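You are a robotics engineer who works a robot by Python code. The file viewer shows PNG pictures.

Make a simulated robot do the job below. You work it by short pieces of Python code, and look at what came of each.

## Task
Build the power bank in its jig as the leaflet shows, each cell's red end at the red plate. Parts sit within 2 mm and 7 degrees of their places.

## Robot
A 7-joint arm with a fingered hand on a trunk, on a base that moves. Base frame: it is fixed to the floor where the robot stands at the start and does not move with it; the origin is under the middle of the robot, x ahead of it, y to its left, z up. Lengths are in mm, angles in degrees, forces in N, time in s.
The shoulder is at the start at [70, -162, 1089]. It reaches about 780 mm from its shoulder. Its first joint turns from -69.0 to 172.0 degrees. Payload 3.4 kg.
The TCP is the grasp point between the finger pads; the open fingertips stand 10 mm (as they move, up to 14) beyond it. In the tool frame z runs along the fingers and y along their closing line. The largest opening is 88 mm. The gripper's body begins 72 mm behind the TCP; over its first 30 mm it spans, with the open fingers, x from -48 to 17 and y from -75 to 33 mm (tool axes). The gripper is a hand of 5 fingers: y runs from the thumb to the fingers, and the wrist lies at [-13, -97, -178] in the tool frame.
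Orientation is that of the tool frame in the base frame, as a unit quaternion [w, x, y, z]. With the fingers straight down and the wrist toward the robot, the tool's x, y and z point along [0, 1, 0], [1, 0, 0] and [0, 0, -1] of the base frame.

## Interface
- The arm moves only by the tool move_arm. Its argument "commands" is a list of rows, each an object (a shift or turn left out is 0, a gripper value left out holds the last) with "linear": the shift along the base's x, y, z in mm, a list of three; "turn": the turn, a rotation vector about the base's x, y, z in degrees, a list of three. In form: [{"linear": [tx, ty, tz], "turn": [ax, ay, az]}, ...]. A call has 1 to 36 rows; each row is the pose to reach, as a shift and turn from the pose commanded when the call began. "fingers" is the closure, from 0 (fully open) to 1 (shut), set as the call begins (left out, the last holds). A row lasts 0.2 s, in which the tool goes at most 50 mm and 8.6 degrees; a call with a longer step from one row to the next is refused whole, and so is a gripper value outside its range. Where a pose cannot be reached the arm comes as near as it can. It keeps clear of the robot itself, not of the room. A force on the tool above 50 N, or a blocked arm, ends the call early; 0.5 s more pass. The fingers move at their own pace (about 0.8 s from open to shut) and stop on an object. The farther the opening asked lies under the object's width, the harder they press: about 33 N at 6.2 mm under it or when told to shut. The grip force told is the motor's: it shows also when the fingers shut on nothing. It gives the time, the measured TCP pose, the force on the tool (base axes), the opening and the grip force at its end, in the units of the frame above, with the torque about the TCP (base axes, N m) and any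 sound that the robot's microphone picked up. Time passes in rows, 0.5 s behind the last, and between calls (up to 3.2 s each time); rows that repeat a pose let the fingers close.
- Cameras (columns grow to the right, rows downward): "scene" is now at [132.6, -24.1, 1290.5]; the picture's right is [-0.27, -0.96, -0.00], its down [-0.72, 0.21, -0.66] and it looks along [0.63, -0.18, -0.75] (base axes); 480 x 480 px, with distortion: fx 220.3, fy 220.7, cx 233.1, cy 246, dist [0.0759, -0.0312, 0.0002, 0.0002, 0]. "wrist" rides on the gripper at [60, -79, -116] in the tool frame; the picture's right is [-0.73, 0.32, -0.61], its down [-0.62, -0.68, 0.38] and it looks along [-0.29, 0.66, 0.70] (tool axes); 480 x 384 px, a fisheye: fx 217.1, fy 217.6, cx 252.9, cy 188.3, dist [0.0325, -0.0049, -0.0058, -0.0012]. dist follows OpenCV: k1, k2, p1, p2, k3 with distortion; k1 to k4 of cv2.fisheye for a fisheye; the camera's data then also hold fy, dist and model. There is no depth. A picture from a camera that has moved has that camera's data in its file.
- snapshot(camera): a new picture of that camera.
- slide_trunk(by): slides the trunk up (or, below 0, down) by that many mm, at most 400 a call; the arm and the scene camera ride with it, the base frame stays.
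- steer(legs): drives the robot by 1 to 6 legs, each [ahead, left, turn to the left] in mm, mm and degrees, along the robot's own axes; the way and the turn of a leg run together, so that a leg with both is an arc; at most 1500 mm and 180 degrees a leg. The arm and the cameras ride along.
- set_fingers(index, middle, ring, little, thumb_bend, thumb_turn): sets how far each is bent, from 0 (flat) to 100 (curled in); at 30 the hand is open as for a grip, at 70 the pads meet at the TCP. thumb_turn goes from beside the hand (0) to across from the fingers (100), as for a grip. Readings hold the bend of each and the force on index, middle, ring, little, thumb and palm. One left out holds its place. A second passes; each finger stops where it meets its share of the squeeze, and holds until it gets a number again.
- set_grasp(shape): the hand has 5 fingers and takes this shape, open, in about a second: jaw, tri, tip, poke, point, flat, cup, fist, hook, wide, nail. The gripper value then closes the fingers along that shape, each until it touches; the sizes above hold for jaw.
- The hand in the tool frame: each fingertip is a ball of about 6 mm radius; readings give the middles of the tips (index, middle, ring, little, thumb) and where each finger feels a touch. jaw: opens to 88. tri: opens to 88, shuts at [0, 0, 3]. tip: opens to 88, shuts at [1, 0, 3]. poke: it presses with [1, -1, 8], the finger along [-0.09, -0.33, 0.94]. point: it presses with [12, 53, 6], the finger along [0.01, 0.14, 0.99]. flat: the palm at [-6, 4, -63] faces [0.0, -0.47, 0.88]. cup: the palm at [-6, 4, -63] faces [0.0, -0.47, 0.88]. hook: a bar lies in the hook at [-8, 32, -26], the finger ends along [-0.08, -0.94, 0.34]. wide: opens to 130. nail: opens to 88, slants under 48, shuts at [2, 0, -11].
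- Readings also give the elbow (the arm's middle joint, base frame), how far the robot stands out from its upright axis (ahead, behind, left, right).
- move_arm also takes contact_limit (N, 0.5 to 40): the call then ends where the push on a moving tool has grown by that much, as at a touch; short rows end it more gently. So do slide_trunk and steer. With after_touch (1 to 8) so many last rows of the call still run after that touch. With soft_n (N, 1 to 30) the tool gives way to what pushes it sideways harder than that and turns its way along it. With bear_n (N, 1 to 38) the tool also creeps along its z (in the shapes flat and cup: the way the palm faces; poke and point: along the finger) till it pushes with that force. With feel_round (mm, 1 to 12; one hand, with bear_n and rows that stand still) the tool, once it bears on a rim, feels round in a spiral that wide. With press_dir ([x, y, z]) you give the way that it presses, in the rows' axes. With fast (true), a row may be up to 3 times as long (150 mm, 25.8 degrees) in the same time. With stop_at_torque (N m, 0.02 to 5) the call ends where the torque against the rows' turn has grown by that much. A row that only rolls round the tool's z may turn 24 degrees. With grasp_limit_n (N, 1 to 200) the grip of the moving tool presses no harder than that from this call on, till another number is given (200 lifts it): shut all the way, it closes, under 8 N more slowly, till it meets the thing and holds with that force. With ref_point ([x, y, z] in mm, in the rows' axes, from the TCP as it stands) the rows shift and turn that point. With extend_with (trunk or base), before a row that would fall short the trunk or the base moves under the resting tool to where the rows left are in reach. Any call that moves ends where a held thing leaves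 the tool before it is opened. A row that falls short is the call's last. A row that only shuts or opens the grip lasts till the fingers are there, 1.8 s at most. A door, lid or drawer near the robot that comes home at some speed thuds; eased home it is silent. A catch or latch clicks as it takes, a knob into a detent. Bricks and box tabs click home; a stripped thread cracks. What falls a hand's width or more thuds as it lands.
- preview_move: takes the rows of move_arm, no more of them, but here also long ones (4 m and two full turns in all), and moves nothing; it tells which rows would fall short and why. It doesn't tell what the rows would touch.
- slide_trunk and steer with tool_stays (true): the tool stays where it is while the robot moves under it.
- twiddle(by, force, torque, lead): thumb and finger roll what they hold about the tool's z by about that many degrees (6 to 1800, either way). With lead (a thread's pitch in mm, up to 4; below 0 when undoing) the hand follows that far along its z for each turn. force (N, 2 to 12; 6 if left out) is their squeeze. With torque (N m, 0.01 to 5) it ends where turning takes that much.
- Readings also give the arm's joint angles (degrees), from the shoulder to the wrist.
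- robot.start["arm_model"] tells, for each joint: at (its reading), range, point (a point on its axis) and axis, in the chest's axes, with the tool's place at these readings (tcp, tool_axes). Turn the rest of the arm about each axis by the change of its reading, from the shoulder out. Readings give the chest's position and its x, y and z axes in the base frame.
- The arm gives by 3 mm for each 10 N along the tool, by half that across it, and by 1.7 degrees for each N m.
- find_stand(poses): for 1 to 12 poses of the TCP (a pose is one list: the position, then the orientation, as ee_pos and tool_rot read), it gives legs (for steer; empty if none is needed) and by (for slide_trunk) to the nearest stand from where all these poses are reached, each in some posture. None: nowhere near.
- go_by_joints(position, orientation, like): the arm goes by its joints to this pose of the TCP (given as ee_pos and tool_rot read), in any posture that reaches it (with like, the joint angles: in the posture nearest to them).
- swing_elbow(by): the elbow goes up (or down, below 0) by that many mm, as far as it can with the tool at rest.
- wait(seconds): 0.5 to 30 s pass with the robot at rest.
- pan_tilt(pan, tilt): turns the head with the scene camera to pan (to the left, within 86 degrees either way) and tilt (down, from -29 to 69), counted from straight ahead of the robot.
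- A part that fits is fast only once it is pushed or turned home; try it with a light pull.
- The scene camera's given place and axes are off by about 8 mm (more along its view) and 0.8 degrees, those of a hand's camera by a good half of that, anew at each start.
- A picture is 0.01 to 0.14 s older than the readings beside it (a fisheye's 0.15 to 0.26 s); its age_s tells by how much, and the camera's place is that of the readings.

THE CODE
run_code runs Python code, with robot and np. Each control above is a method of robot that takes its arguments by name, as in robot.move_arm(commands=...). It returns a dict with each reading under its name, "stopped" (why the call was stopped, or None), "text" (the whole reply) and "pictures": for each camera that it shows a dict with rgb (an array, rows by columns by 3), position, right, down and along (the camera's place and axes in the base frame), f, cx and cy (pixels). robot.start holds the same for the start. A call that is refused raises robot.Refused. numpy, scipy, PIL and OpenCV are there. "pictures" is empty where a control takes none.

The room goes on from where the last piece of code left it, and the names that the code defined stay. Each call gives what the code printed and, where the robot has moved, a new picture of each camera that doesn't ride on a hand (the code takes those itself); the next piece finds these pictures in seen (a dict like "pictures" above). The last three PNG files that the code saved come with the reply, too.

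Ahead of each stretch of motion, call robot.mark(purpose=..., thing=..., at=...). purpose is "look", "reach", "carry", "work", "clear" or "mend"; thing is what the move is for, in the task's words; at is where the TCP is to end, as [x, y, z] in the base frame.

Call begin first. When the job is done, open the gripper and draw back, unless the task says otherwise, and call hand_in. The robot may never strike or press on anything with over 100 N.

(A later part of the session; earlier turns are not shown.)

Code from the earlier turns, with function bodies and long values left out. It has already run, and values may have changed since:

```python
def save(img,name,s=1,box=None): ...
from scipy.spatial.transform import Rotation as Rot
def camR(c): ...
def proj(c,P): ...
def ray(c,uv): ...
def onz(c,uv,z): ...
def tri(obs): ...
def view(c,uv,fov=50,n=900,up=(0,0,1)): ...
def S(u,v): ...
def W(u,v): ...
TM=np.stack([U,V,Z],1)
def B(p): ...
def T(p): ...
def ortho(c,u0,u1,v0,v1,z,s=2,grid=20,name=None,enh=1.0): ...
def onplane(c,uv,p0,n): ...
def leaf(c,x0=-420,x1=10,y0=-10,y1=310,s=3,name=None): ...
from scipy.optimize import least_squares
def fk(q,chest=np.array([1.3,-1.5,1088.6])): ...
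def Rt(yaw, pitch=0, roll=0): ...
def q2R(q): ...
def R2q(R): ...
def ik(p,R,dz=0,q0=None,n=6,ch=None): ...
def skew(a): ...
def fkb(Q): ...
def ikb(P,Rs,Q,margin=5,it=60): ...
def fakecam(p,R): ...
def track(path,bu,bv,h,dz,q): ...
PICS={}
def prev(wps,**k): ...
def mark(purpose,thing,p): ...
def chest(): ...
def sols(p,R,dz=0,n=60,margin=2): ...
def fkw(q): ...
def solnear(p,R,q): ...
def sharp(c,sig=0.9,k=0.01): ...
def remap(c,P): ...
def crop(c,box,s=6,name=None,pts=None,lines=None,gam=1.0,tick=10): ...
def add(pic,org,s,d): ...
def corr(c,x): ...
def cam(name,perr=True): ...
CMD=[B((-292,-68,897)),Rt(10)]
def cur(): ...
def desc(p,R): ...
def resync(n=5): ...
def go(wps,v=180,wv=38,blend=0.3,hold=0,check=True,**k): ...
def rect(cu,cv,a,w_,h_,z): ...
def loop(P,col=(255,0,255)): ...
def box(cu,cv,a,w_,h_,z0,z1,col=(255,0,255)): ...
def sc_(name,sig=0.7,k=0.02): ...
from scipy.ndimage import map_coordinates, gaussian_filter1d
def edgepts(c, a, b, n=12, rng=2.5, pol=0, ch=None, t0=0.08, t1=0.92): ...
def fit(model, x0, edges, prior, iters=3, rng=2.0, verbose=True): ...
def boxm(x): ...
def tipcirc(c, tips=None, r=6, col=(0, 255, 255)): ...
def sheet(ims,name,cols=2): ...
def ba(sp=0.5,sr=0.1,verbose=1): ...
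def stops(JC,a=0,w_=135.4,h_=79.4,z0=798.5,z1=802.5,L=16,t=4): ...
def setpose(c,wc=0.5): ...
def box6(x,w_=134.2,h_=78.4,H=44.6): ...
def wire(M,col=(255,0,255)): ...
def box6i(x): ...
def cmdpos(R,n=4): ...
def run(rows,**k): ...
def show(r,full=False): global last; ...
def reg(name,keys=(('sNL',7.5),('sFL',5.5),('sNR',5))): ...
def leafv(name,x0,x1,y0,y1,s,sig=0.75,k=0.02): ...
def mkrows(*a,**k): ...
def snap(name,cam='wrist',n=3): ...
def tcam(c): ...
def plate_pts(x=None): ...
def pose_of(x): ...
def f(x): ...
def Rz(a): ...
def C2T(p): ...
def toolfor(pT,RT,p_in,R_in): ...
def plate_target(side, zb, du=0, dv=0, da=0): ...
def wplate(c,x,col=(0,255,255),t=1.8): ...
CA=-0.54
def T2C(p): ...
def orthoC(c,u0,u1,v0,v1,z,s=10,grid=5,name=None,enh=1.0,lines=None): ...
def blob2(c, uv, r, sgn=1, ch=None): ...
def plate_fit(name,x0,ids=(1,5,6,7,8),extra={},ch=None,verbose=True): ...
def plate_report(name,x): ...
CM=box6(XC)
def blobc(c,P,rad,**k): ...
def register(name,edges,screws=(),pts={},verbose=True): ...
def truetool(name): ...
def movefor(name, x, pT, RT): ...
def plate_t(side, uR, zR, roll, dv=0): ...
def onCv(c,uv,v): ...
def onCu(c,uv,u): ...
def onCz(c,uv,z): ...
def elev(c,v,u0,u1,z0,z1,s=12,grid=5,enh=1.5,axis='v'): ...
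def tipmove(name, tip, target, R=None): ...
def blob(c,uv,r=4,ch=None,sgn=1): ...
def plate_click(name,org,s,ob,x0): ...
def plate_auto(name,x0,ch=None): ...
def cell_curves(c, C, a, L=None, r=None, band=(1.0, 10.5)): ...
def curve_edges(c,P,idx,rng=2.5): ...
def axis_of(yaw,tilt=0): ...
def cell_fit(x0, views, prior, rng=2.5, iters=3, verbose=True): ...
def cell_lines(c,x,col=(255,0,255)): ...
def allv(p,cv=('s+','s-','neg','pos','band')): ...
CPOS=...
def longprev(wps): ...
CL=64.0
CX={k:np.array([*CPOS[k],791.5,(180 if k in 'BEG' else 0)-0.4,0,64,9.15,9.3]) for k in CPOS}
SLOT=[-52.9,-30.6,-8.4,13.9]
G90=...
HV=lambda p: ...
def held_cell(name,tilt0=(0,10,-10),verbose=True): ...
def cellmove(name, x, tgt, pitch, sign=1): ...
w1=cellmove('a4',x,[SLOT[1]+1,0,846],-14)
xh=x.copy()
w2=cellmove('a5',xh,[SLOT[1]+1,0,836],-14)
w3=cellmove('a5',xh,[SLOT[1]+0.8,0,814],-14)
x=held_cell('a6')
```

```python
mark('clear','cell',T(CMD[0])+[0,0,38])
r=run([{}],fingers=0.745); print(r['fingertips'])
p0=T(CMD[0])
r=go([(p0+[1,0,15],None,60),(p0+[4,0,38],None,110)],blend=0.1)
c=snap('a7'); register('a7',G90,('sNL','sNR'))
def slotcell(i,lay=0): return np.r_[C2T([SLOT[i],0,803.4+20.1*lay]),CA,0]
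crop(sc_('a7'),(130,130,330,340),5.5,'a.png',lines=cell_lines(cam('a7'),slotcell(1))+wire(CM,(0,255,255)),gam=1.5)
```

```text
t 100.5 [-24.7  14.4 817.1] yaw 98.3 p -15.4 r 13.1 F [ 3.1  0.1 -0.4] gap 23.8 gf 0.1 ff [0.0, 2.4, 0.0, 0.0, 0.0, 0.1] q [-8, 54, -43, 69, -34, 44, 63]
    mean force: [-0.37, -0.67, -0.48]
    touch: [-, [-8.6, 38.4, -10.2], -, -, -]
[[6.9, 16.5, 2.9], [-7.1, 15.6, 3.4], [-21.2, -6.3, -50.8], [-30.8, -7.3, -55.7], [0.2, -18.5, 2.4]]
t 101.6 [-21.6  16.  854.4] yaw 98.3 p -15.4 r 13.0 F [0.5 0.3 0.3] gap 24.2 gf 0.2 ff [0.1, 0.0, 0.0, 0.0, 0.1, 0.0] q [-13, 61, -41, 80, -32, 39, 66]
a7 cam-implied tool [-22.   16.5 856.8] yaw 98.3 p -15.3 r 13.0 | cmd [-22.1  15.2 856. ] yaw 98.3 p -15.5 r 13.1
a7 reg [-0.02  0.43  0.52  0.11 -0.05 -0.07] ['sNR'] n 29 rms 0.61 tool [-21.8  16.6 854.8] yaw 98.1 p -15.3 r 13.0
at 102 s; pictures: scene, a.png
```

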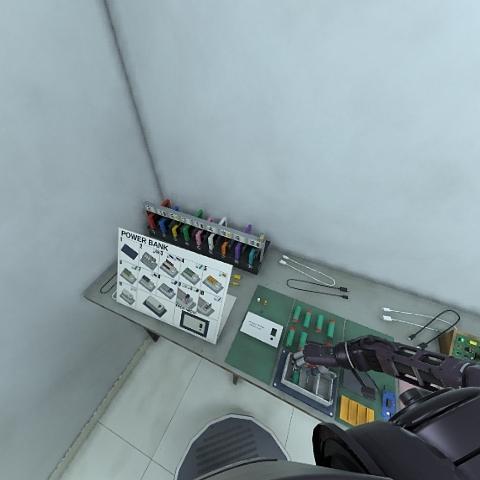

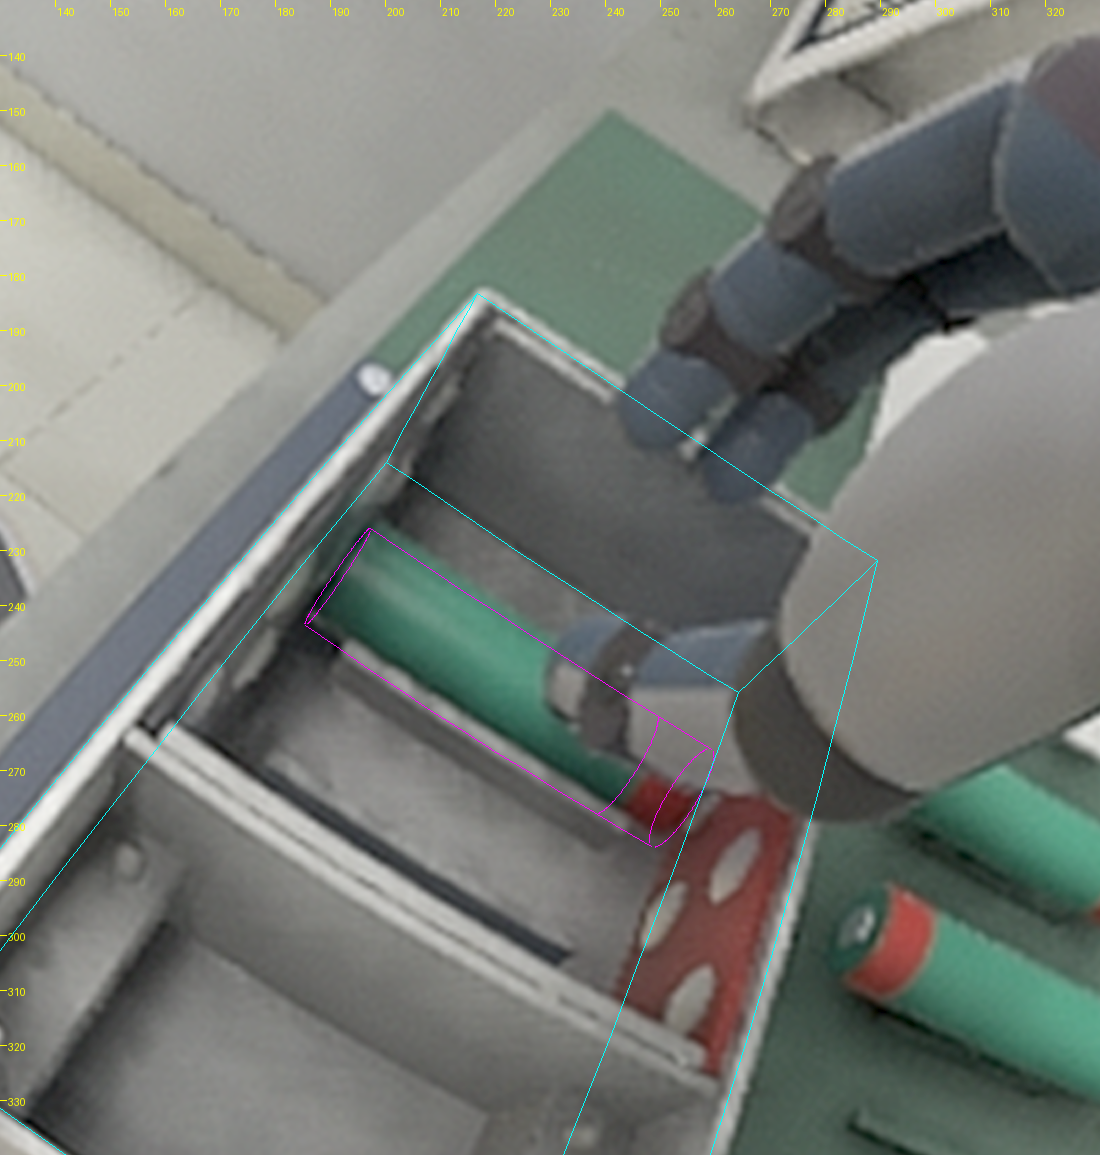

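```python
def pick_cell(k,flip=False,**kw):
    u,v=CPOS[k]; yaw=89.6+(180 if flip else 0); sh=-1.0 if flip else 1.0   # shift toward the thumb side
    mark('reach','cell',(u,v,794.8)); p0=T(CMD[0])
    if flip: wps=[((p0[0],p0[1]+35,868),Rt(150)),((u,v-12,860),Rt(250)),((u+sh,v,825),Rt(yaw),110)]
    else: wps=[((p0[0]*.5+u*.5,p0[1]+45,866),Rt(90,-3)),((u,v-8,852),Rt(yaw)),((u+sh,v,825),None,110)]
    go(wps,v=180,wv=42,blend=0.3,fingers=0.72,**kw)
    c=snap('p'+k)
    return c
def grip_cell(k,flip=False,du=0,dv=0,**kw):
    u,v=CPOS[k]; sh=-1.0 if flip else 1.0
    r=go([((u+sh+du,v+dv,794.8),None)],v=60,blend=0.2,**kw)
    r=run([{}],fingers=0.9); print(r['fingertips']); return snap('g'+k)
def carry_cell(k,tgt,pitch,flip=False):
    p0=T(CMD[0]); tg=C2T(tgt); mark('carry','cell',tg)
    wps=[(p0+[0,0,20],None,60)]
    if flip: wps+=[(p0+[0,-6,62],Rt(255),110),((p0[0]*.5+tg[0]*.5,p0[1]*.5+tg[1]*.5,868),Rt(170))]
    else: wps+=[(p0+[0,-8,65],None,130)]
    wps+=[((tg[0],tg[1],861),Rt(90+CA,pitch)),(tg,None,60)]
    r=go(wps,v=150,wv=42,blend=0.3)
    n='h'+k; snap(n); register(n,G90,('sNL','sNR')); x=held_cell(n)
    crop(sc_(n),(150,140,310,310),6,'a.png',lines=cell_lines(cam(n),x)+wire(CM,(0,255,255)),gam=1.4)
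    return x
c=pick_cell('D')
def show_tray(n,name='b.png'): crop(sc_(n),(120,130,340,350),4,name,lines=sum([cell_lines(cam(n),x) for x in CX.values()],[]),gam=1.4)
show_tray('pD')
grip_cell('D')
x=carry_cell('D',[SLOT[2]-1,0,851],0)
```

```text
t 104.1 [ 52.3 116.6 824.4] yaw 89.9 p -0.2 r 0.3 F [-0.4 -0.3  0. ] gap 25.8 gf 0.0 ff [0.0, 0.0, 0.1, 0.0, 0.0, 0.1] q [-8, 63, -42, 68, -36, 32, 65]
pD cam-implied tool [ 51.7 117.2 824.1] yaw 89.9 p -0.3 r 0.3 | cmd [ 51.9 117.8 825. ] yaw 89.6 p -0.0 r 0.0
t 105.2 [ 52.5 118.1 794.6] yaw 89.9 p -0.3 r 0.3 F [0.  1.7 0.9] gap 25.8 gf 0.0 ff [0.0, 0.0, 0.1, 0.0, 0.0, 0.0] q [-4, 56, -43, 57, -37, 36, 61]
t 106.3 [ 51.3 117.5 794.3] yaw 89.9 p -0.3 r 0.2 F [-2.3  0.5  1.5] gap 16.0 gf 8.9 ff [3.6, 4.5, 0.0, 0.1, 5.0, 0.0] q [-4, 56, -42, 57, -37, 36, 61]
    mean force: [0.38, 0.72, 0.63]
    touch: [[6.5, 8.8, 3.0], [-6.6, 9.8, 6.4], -, -, [-0.2, -9.1, 3.0]]
[[7.5, 12.2, 2.1], [-6.5, 13.9, 2.8], [-20.9, -6.1, -49.3], [-31.2, -7.5, -54.8], [-0.1, -13.0, 1.9]]
gD cam-implied tool [ 51.3 116.8 794.7] yaw 89.9 p -0.4 r 0.2 | cmd [ 51.9 117.8 794.8] yaw 89.6 p -0.0 r 0.0
t 108.9 [ -8.   14.1 849.7] yaw 89.9 p -0.1 r 0.0 F [-1.1 -0.3 -0.4] gap 12.2 gf 17.4 ff [7.9, 7.7, 0.0, 0.0, 15.6, 0.0] q [-9, 70, -58, 99, -38, 1, 73]
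    touch: [[8.4, 9.2, 2.9], [-7.2, 8.8, 3.3], -, -, [-0.3, -9.2, 2.1]]
hD cam-implied tool [ -7.9  14.7 849.8] yaw 89.8 p -0.1 r 0.1 | cmd [ -7.2  14.2 851. ] yaw 89.5 p -0.0 r 0.0
hD reg [ 0.66  0.43  0.43  0.18 -0.05 -0.18] ['sNL', 'sNR'] n 43 rms 0.28 tool [ -7.7  15.5 849.7] yaw 89.6 p -0.1 r 0.1
hD held cell: case frame [-13.8   1.4 842. ] yaw 3.7 tilt -2.1 inliers 46 / 48 in tool [-0.1  4.   7.7]
at 109 s; pictures: scene, b.png, a.png
```

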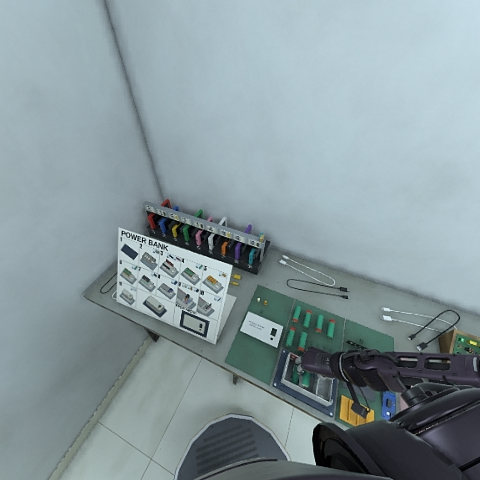

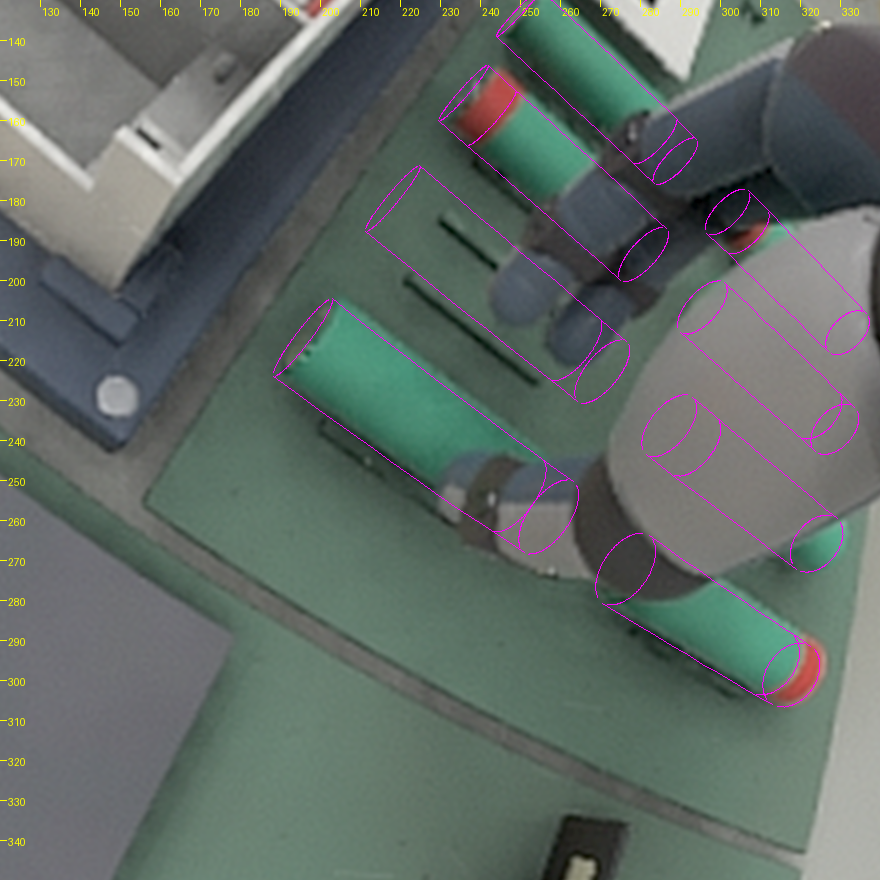

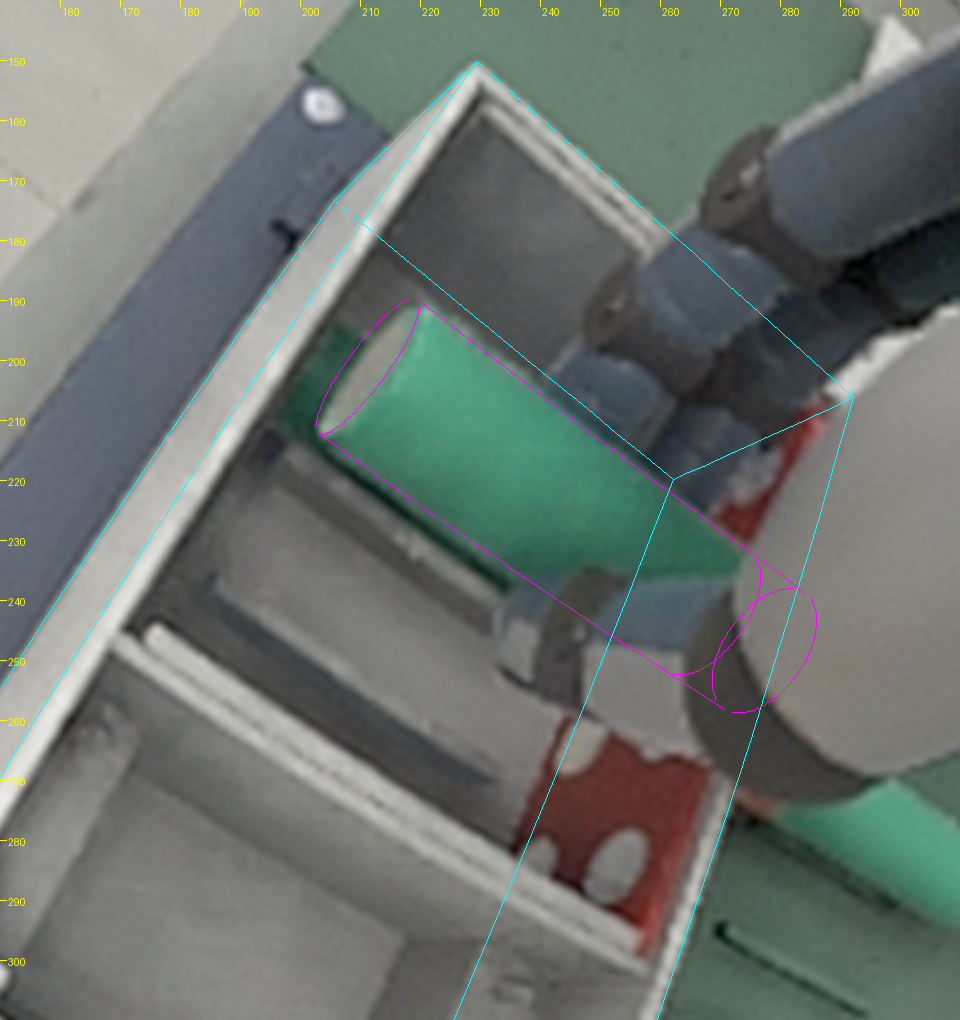

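```python
def held_cell(name,tilt0=(0,10,-10),verbose=True):
    c=cam(name); pw,Rw=truetool(name); tips=PICS[name]['tips']; im=c['raw']
    gch=im[...,1]-im[...,0]
    mid=0.5*((tips[0]+tips[1])/2+tips[4])/2+0.5*np.array([0,-0.6,2.9]); mid[0]=0; g0=T(pw+Rw@mid); best=None
    def edges(x,rng):
        K=cell_curves(c,x[:3],axis_of(x[3],x[4]),r=x[5]); out=[]; ctr=proj(c,B(x[:3]-axis_of(x[3],x[4])*18))[0]; a=axis_of(x[3],x[4])
        for cv,idx in (('s+',range(2,24)),('s-',range(2,24)),('neg',range(4,17))):
            P=K[cv]; uv=proj(c,B(P)); ax=proj(c,B(x[:3]+np.outer((P-x[:3])@a,a)))
            for i in idx:
                if cv!='neg' and uv[i,1]>228 and uv[i,0]>224: continue
                if uv[i,0]>268: continue
                d=uv[i+1]-uv[i-1]; d/=np.linalg.norm(d); nn=np.array([-d[1],d[0]])
                if nn@(uv[i]-(ctr if cv=='neg' else ax[i]))<0: nn=-nn
                s=np.arange(-rng-1,rng+1.01,0.1); pr=map_coordinates(gch,[uv[i,1]+s*nn[1],uv[i,0]+s*nn[0]],order=3,prefilter=False)
                g=-np.gradient(pr,0.1); j=10+np.argmax(g[10:-10])
                if 10<j<len(s)-11 and g[j]>4: out.append((cv,i,uv[i]+s[j]*nn,nn))
        return out
    for t0 in tilt0:
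        x=np.r_[g0,0,t0,8.9]
        for rng in (6,5,3,2):
            D=edges(x,rng)
            def f(x):
                a=axis_of(x[3],x[4]); K=cell_curves(c,x[:3],a,r=x[5]); uv={k:proj(c,B(K[k])) for k in ('s+','s-','neg')}
                d=g0-x[:3]; al=d@a; e=np.array([(uv[cv][i]-u_)@nn/0.7 for cv,i,u_,nn in D])
                return np.r_[np.sign(e)*np.sqrt(np.log1p(e*e)),(d-al*a)/0.6,al/2.0,x[3]/4,x[4]/10,(x[5]-8.9)/0.4]
            o=least_squares(f,x); x=o.x
        sc=np.sum(np.abs(o.fun[:-7])<0.8)-0.3*np.sum(o.fun[-7:]**2)
        if best is None or sc>best[0]: best=(sc,x,len(D))
    x=best[1]
    if verbose: print(name,'held cell: case frame',T2C(x[:3]).round(1),'yaw %.1f tilt %.1f r %.2f'%(x[3]-CA,x[4],x[5]),'score %.0f'%best[0],'/',best[2],'in tool',(Rw.T@(B(x[:3])-pw)).round(1))
    return x[:5]
for n in ('a4','a5','a6'): held_cell(n)
x=held_cell('hD')
crop(sc_('hD'),(180,165,300,285),8,'a.png',lines=cell_lines(cam('hD'),x),gam=1.4)
```

```text
a4 held cell: case frame [-32.2  -1.  848.3] yaw -2.3 tilt 8.4 r 8.99 score 40 / 41 in tool [1.7 0.1 2.5]
a5 held cell: case frame [-28.1  -0.1 846.7] yaw -1.2 tilt 0.9 r 8.96 score 40 / 41 in tool [ 0.7 -0.6  2.5]
a6 held cell: case frame [-28.3  -0.5 815.3] yaw -1.9 tilt 1.1 r 8.83 score 31 / 36 in tool [-0.1 -0.3  2.4]
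hD held cell: case frame [-10.    1.2 847.5] yaw 1.1 tilt 1.1 r 8.80 score 39 / 40 in tool [0.1 0.2 2.2]
at 109 s; pictures: a.png
```

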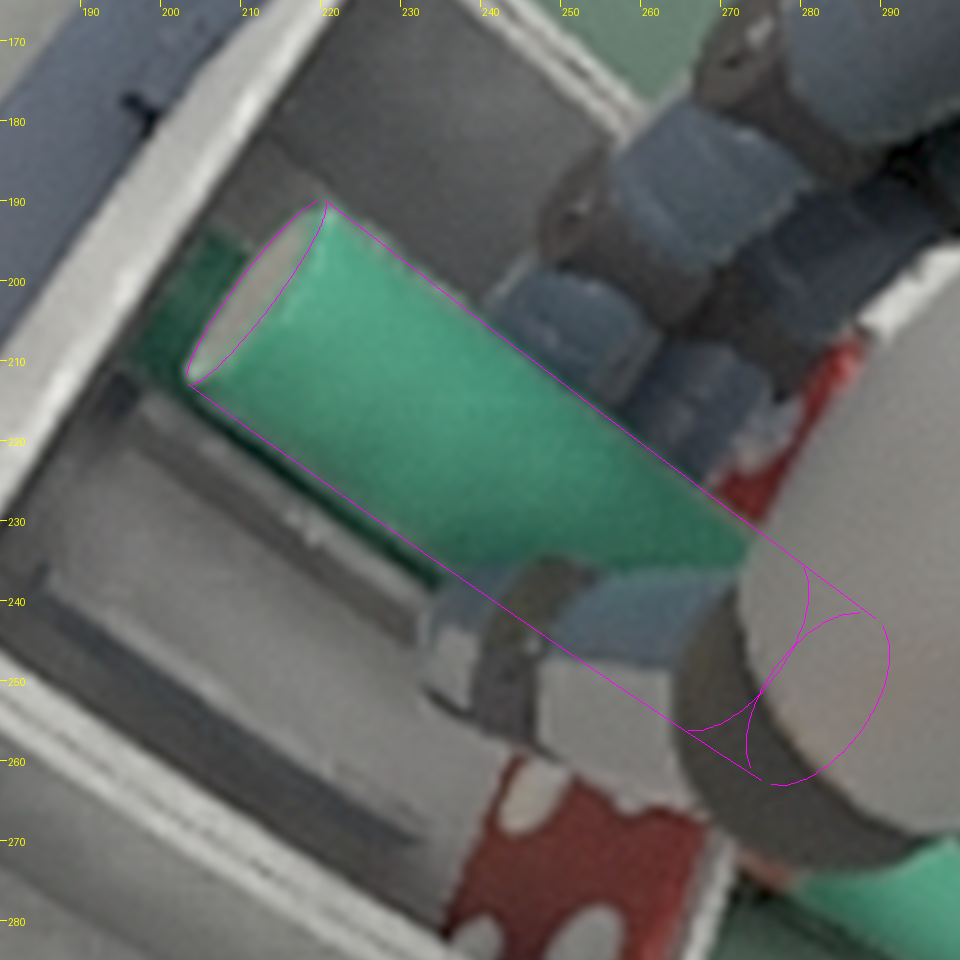

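```python
def put_cell(k,x,u,z,pitch,openc=0.76,out=(0,0),lay=0,seen_=()):
    n='h'+k; xh=x.copy(); xh[3]=CA+(x[3]-CA)*0.7; xh[4]*=0.7
    w2=cellmove(n,xh,[u,-0.3,max(843,z+1)],pitch); w3=cellmove(n,xh,[u,-0.3,z],pitch)
    mark('carry','cell',w3[0])
    r=go([w2,w3],v=25,wv=10,blend=0,contact_limit=4)
    snap('d'+k); register('d'+k,G90,('sNL','sNR')); xx=held_cell('d'+k)
    return r,xx
def release_cell(k,openc=0.76,out=(0,0),zt=857,slots=()):
    p0=T(CMD[0]); mark('clear','cell',(p0[0]+out[0],p0[1],zt))
    r=run([{}],fingers=openc)
    r=go([(p0+[out[0]*.3,0,(zt-p0[2])*.3],None,60),((p0[0]+out[0],p0[1],zt),None,110)],blend=0.1)
    n='o'+k; snap(n); register(n,G90,('sNL','sNR'))
    crop(sc_(n),(130,130,330,340),5.5,'a.png',lines=sum([cell_lines(cam(n),slotcell(*s)) for s in slots],[])+wire(CM,(0,255,255)),gam=1.5)
r,xx=put_cell('D',x,SLOT[2]-0.8,819,0)
if T2C(xx[:3])[2]<826: release_cell('D',out=(-1,0),slots=[(1,0),(2,0)])
```

```text
t 110.6 [ -6.5  12.9 823. ] yaw 88.7 p -0.0 r 0.4 F [ 0.4  0.4 -0.2] gap 11.8 gf 15.3 ff [8.2, 7.0, 0.0, 0.1, 15.1, 0.0] q [-10, 65, -55, 93, -38, 4, 71]
    touch: [[7.9, 8.8, 3.3], [-9.1, 8.6, 2.7], -, -, [-0.2, -8.7, 2.4]]
dD cam-implied tool [ -6.8  13.4 823.4] yaw 88.7 p -0.0 r 0.6 | cmd [ -6.4  12.7 822.5] yaw 88.7 p 0.1 r 0.8
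dD reg [ 1.32 -0.33 -1.14  0.02  0.04 -0.16] ['sNL', 'sNR'] n 42 rms 0.34 tool [ -6.4  13.4 824.7] yaw 88.6 p -0.0 r 0.6
dD held cell: case frame [ -8.8  -0.6 822.5] yaw 0.1 tilt 0.6 r 8.74 score 38 / 39 in tool [-0.2  0.2  2.2]
t 111.8 [ -6.5  12.8 823.1] yaw 88.7 p -0.0 r 0.4 F [-0.   0.8  0.3] gap 21.3 gf 0.1 ff [0.0, 0.0, 0.1, 0.0, 0.3, 0.1] q [-10, 65, -55, 93, -38, 4, 71]
    mean force: [-0.08, 0.07, -0.2]
    touch: [-, -, -, -, [0.0, -31.8, -11.6]]
t 113.7 [ -6.3  14.1 857. ] yaw 88.7 p -0.0 r 0.4 F [-1.  -0.2 -0.3] gap 21.3 gf 0.0 ff [0.0, 0.0, 0.0, 0.0, 0.1, 0.1] q [-9, 72, -58, 101, -36, 0, 73]
oD cam-implied tool [ -8.6  12.6 856.7] yaw 88.7 p -0.0 r 0.6 | cmd [ -7.4  12.7 857. ] yaw 88.7 p 0.1 r 0.8
oD reg [-0.25  0.31 -0.83  0.09  0.05 -0.13] ['sNL', 'sNR'] n 43 rms 0.26 tool [ -6.3  13.1 857. ] yaw 88.6 p 0.0 r 0.6
at 114 s; pictures: scene, a.png
```

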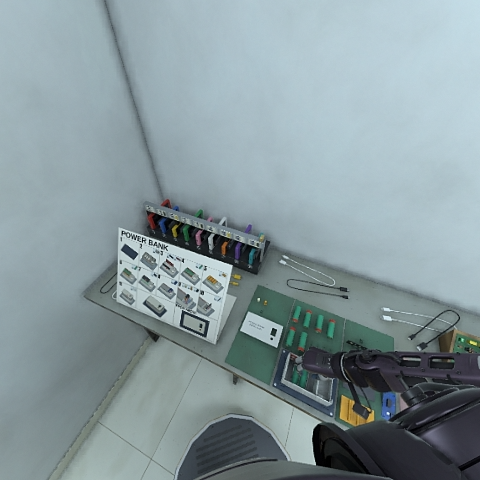

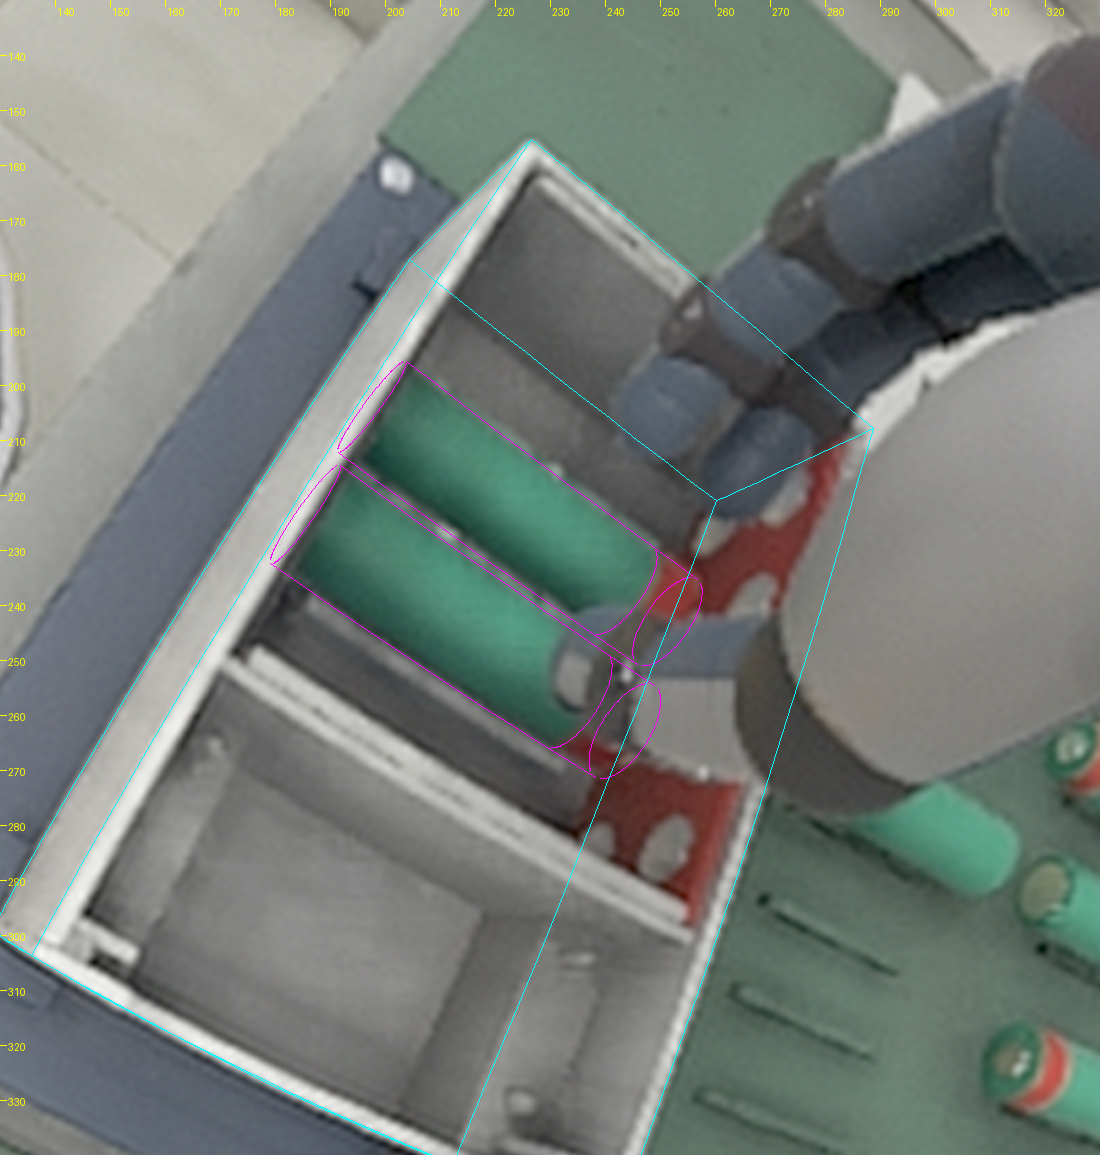

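```python
c=pick_cell('A'); show_tray('pA')
grip_cell('A')
x=carry_cell('A',[SLOT[0]+2,0,852],-18)
```

```text
t 116.3 [-69.4 118.6 824.5] yaw 89.5 p -0.1 r 0.0 F [-0.6  0.9  0.6] gap 24.6 gf 0.0 ff [0.1, 0.1, 0.0, 0.0, 0.0, 0.0] q [22, 60, -76, 76, -41, 14, 85]
pA cam-implied tool [-68.9 117.3 824.5] yaw 89.5 p -0.2 r 0.1 | cmd [-68.1 118.6 825. ] yaw 89.6 p -0.0 r 0.0
t 117.6 [-66.9 118.  793.2] yaw 89.5 p -0.1 r 0.1 F [ 0.4 -0.4  0.7] gap 24.6 gf 0.1 ff [0.0, 0.3, 0.0, 0.1, 0.1, 0.0] q [18, 54, -70, 67, -39, 19, 78]
    touch: [-, [-8.0, 32.9, 0.9], -, -, -]
t 118.7 [-68.8 117.3 794. ] yaw 89.5 p -0.2 r 0.0 F [-3.2  1.4  1.9] gap 15.3 gf 8.0 ff [3.2, 5.0, 0.1, 0.0, 4.7, 0.1] q [18, 54, -70, 67, -39, 19, 78]
    mean force: [0.97, 0.95, 0.95]
    touch: [[7.4, 9.4, 3.2], [-7.4, 11.6, 6.4], -, -, [0.4, -8.0, 2.9]]
[[7.9, 13.0, 3.5], [-6.8, 14.0, 2.7], [-20.4, -6.0, -49.5], [-30.9, -7.4, -54.6], [0.6, -12.8, 2.1]]
gA cam-implied tool [-70.4 117.9 795.2] yaw 89.5 p -0.2 r 0.0 | cmd [-68.1 118.6 794.8] yaw 89.6 p -0.0 r 0.0
t 121.1 [-48.8  14.4 851.9] yaw 89.5 p -17.9 r 0.1 F [ 0.3  0.7 -0.5] gap 11.5 gf 14.9 ff [7.3, 6.9, 0.1, 0.1, 14.2, 0.0] q [-26, 56, -29, 90, -24, 22, 48]
    touch: [[7.1, 8.3, 2.6], [-6.7, 9.0, 2.9], -, -, [-0.4, -9.0, 3.2]]
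hA cam-implied tool [-48.7  12.7 851.9] yaw 89.5 p -17.9 r 0.2 | cmd [-48.7  14.6 852. ] yaw 89.5 p -18.0 r -0.0
hA reg [ 0.3  -0.05 -0.01  0.   -0.   -0.22] ['sNL'] n 34 rms 0.41 tool [-48.8  13.8 852.1] yaw 89.4 p -17.9 r 0.3
hA held cell: case frame [-52.   -1.1 850.2] yaw 0.5 tilt -0.8 r 8.94 score 39 / 41 in tool [0.4 0.5 2.1]
at 121 s; pictures: scene, b.png, a.png
```

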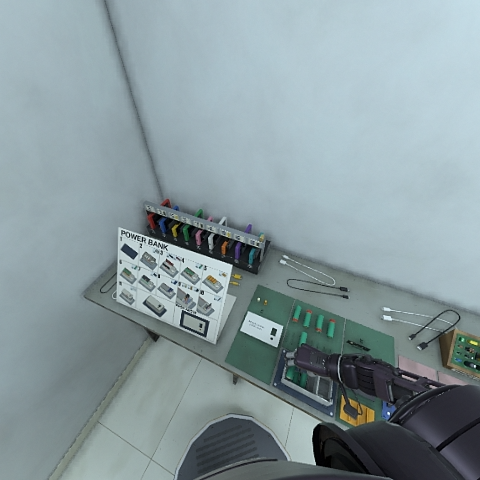

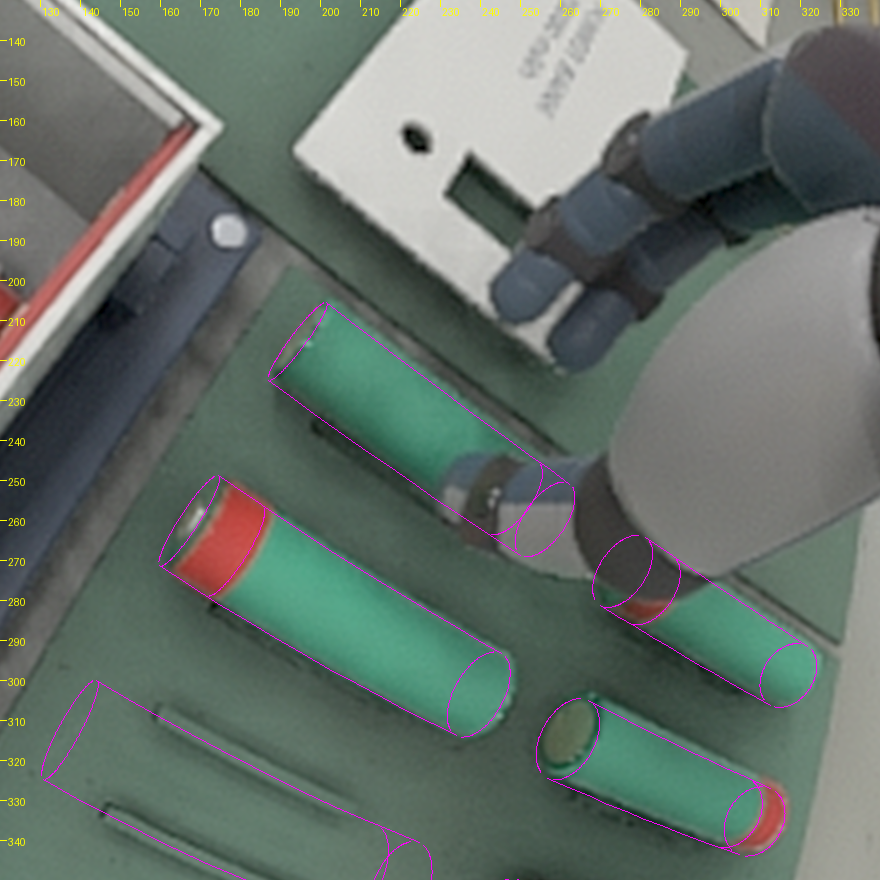

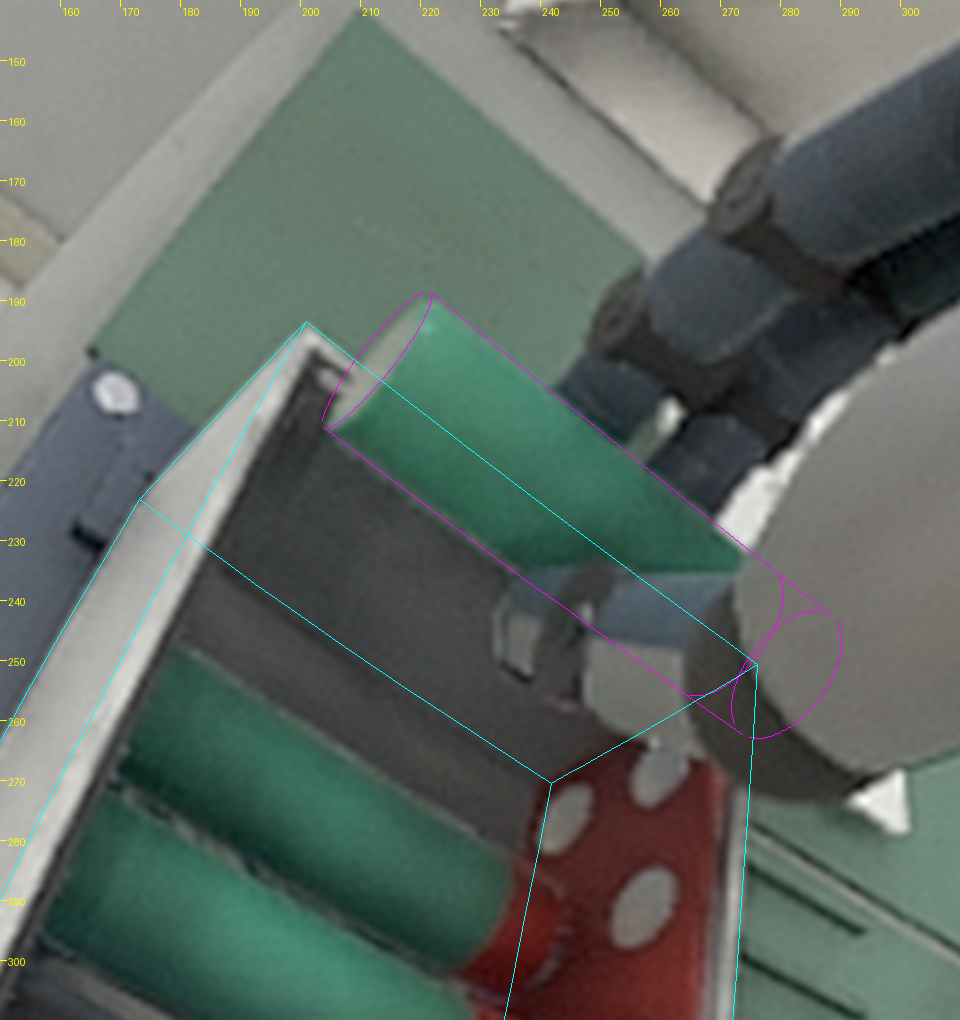

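```python
r,xx=put_cell('A',x,SLOT[0]+1.8,837,-18)
if T2C(xx[:3])[2]<841 and abs(T2C(xx[:3])[1])<1.8: release_cell('A',out=(6,0),zt=860,slots=[(0,0),(1,0),(2,0)])
```

```text
t 122.5 [-46.5  15.5 840.8] yaw 89.0 p -18.4 r -0.4 F [0.4 0.5 1.9] gap 11.6 gf 15.8 ff [8.6, 6.2, 0.0, 0.1, 13.4, 0.1] q [-26, 53, -28, 87, -26, 24, 48]
    touch: [[7.6, 9.3, 3.8], [-7.2, 9.0, 3.0], -, -, [0.4, -8.8, 3.0]]
    stopped in row 3: the force on the tool changed by as much as was asked; the commanded pose now lies on the row's line, as far along as the tool got
    cmd [-47.8  15.4 840.5] yaw 89.1 p -18.1 r -0.5
dA cam-implied tool [-48.4  14.  842.7] yaw 89.0 p -18.5 r -0.3 | cmd [-47.8  15.4 840.5] yaw 89.1 p -18.1 r -0.5
dA reg [-0.16  0.58 -0.02  0.03  0.03 -0.3 ] ['sNL'] n 36 rms 0.47 tool [-47.   15.  840.9] yaw 88.9 p -18.5 r -0.1
dA held cell: case frame [-50.   -0.1 839.1] yaw 0.2 tilt 0.1 r 9.00 score 39 / 41 in tool [0.5 0.2 2.1]
t 123.9 [-47.4  15.3 841.5] yaw 89.0 p -18.3 r -0.5 F [0.3 0.3 0.2] gap 20.5 gf 0.0 ff [0.0, 0.1, 0.1, 0.1, 0.1, 0.1] q [-25, 53, -28, 87, -26, 24, 48]
    mean force: [0.05, -0.36, 0.41]
t 124.9 [-41.   14.6 860. ] yaw 89.0 p -18.3 r -0.5 F [0.4 0.4 0.1] gap 20.5 gf 0.1 ff [0.0, 0.0, 0.0, 0.1, 0.0, 0.0] q [-30, 56, -25, 92, -24, 23, 48]
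oA cam-implied tool [-41.4  14.4 861.1] yaw 88.9 p -18.3 r -0.5 | cmd [-41.8  15.4 860. ] yaw 89.1 p -18.1 r -0.5
oA reg [-0.28  0.43 -0.08  0.07  0.02 -0.16] ['sNL'] n 42 rms 0.24 tool [-40.8  14.6 859.9] yaw 88.9 p -18.3 r -0.4
at 125 s; pictures: scene, a.png
```

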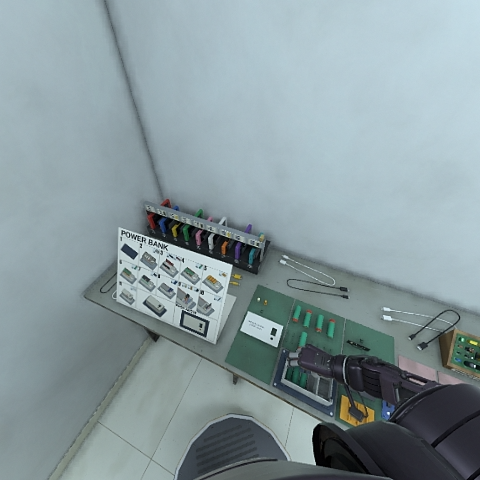

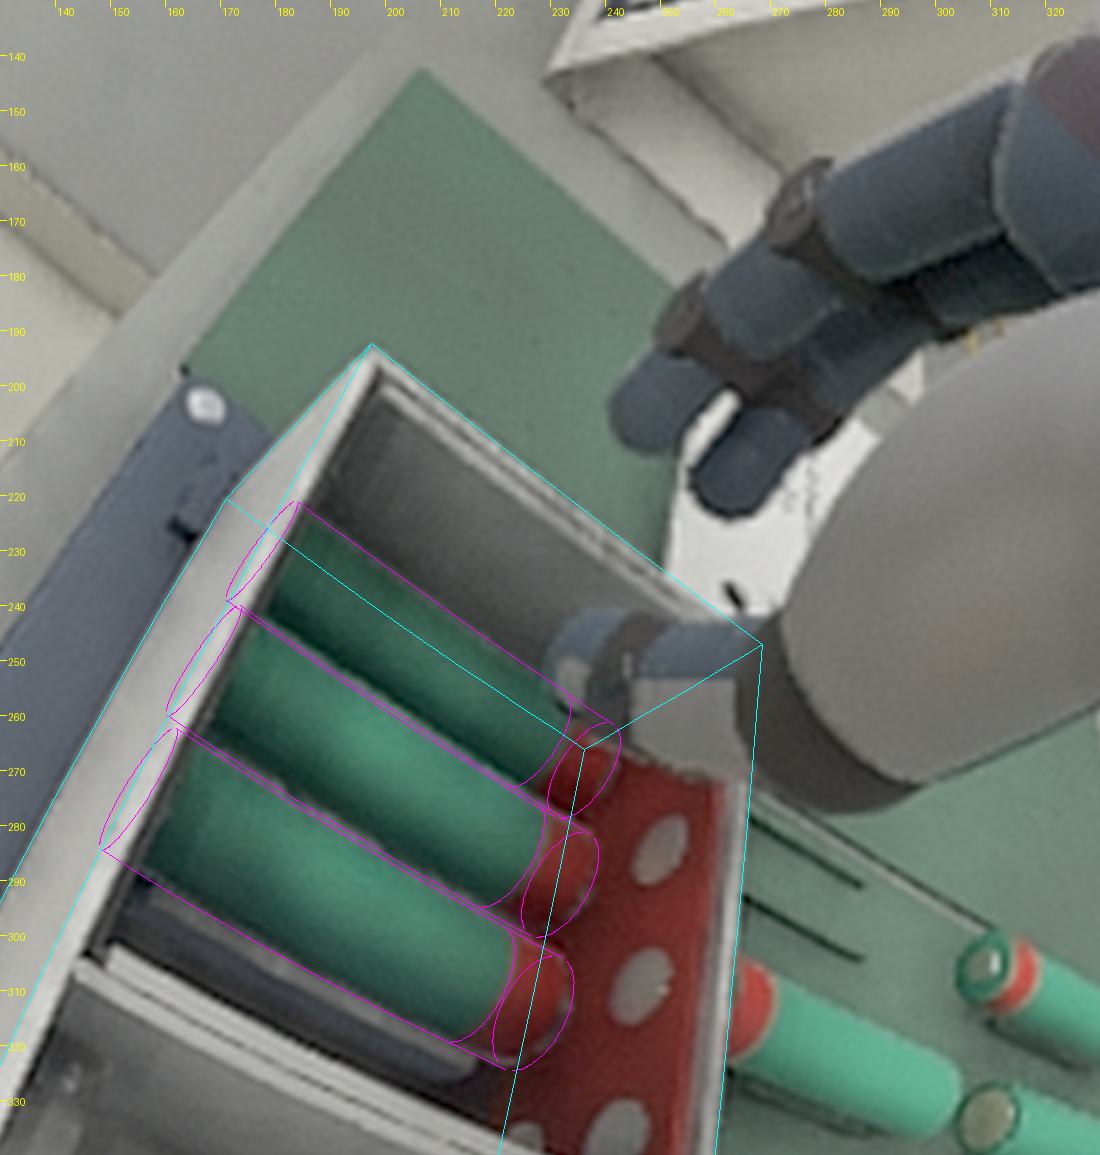

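```python
c=pick_cell('B',flip=True); show_tray('pB')
save(sc_('pB')['rgb'],'a.png',2)
```

```text
t 130.0 [-29.4 119.  823.8] yaw -90.2 p 0.1 r -0.2 F [-0.5 -0.  -0.5] gap 23.8 gf 0.1 ff [0.0, 0.0, 0.0, 0.2, 0.0, 0.0] q [59, 39, -126, 75, -106, 69, 4]
pB cam-implied tool [-30.1 118.1 824.6] yaw -90.4 p 0.1 r -0.3 | cmd [-30.1 118.4 825. ] yaw -90.4 p 0.0 r 0.0
at 130 s; pictures: scene, b.png, a.png
```

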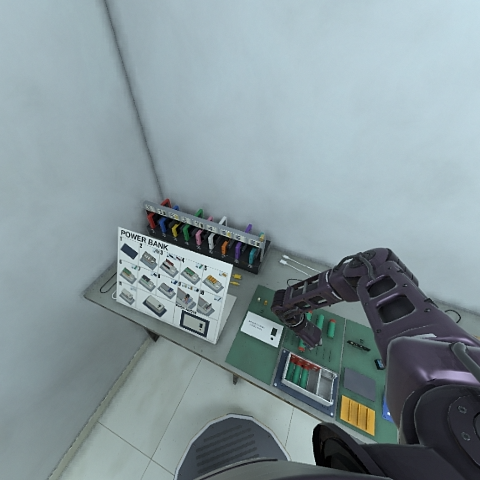

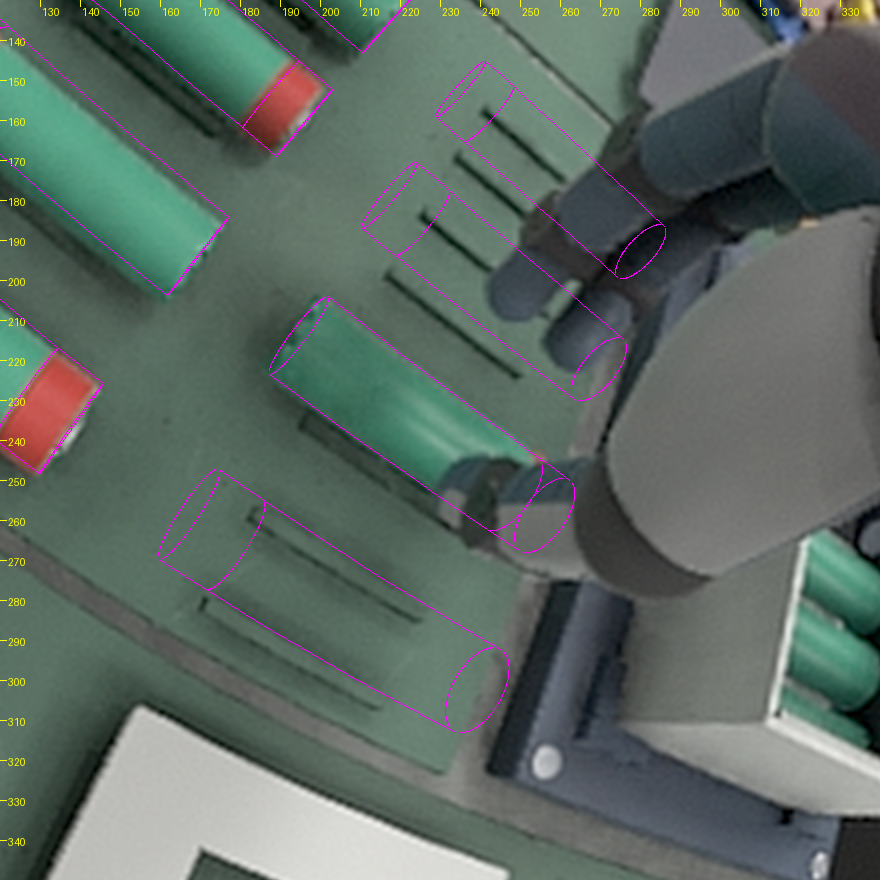

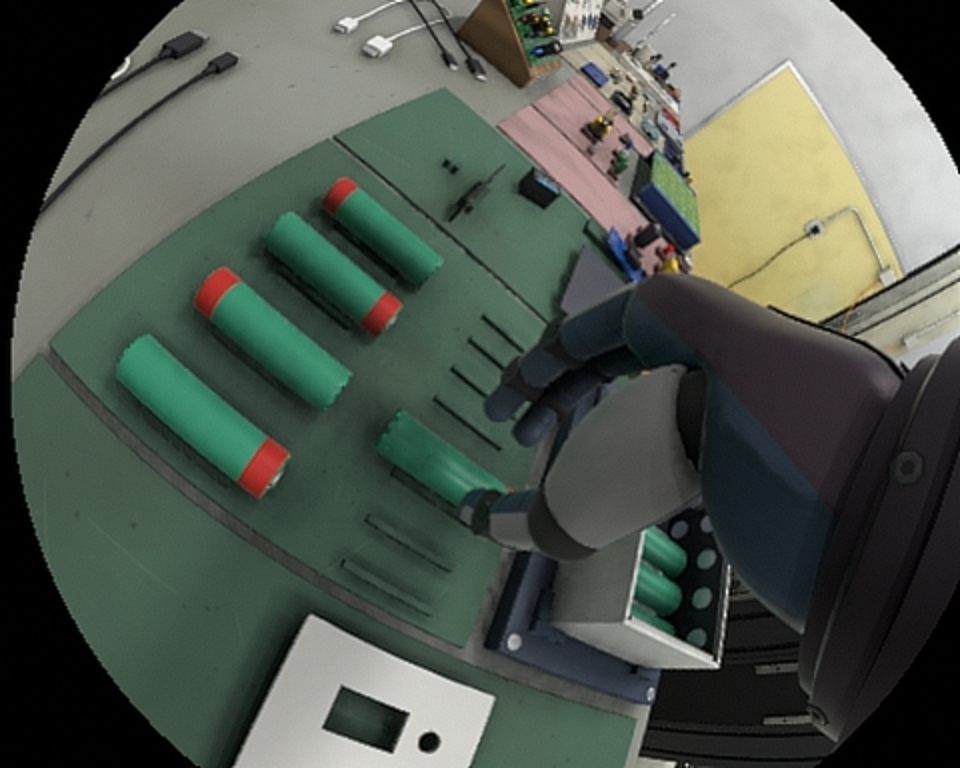

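```python
grip_cell('B',flip=True,du=0.7,dv=0.3)
x=carry_cell('B',[SLOT[3]-2,0,852],12,flip=True)
```

```text
t 131.2 [-30.4 119.8 794.8] yaw -90.6 p 0.0 r -0.4 F [ 0.7 -1.   0.5] gap 23.8 gf 0.1 ff [0.0, 0.0, 0.1, 0.0, 0.0, 0.1] q [54, 35, -125, 65, -105, 66, 0]
t 132.4 [-29.4 119.  795. ] yaw -90.6 p 0.0 r -0.4 F [1.6 0.3 2.7] gap 13.8 gf 9.4 ff [4.3, 5.7, 0.0, 0.0, 6.8, 0.0] q [54, 35, -125, 66, -105, 66, 1]
    mean force: [-0.38, -0.85, 0.85]
    touch: [[8.4, 8.8, 3.2], [-6.4, 11.2, 6.4], -, -, [-0.5, -9.1, 2.2]]
[[8.4, 12.8, 3.1], [-6.6, 12.6, 4.2], [-20.5, -4.9, -48.9], [-31.0, -7.0, -55.0], [0.5, -14.1, 2.1]]
gB cam-implied tool [-28.7 117.9 795.5] yaw -90.5 p -0.0 r -0.3 | cmd [-29.4 118.7 794.8] yaw -90.4 p 0.0 r 0.0
t 138.2 [ 15.5  15.  852.4] yaw 89.4 p 11.8 r -0.1 F [ 0.1 -0.9 -0.6] gap 11.6 gf 18.5 ff [8.9, 8.5, 0.0, 0.1, 17.1, 0.0] q [59, 67, -142, 105, -44, -19, 101]
    touch: [[7.5, 9.5, 3.7], [-7.2, 8.6, 3.2], -, -, [-0.3, -9.6, 2.9]]
hB cam-implied tool [ 13.   13.  851.7] yaw 89.3 p 11.8 r -0.1 | cmd [ 14.1  14.  852. ] yaw 89.5 p 12.0 r -0.0
hB reg [-0.26  0.57  0.28  0.1   0.02 -0.16] ['sNL', 'sNR'] n 43 rms 0.26 tool [ 15.   14.4 851.5] yaw 89.2 p 11.9 r -0.1
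hB held cell: case frame [ 13.6  -0.3 849.2] yaw 0.7 tilt -0.8 r 9.08 score 40 / 40 in tool [ 0.7 -0.3  2.4]
at 138 s; pictures: scene, a.png
```

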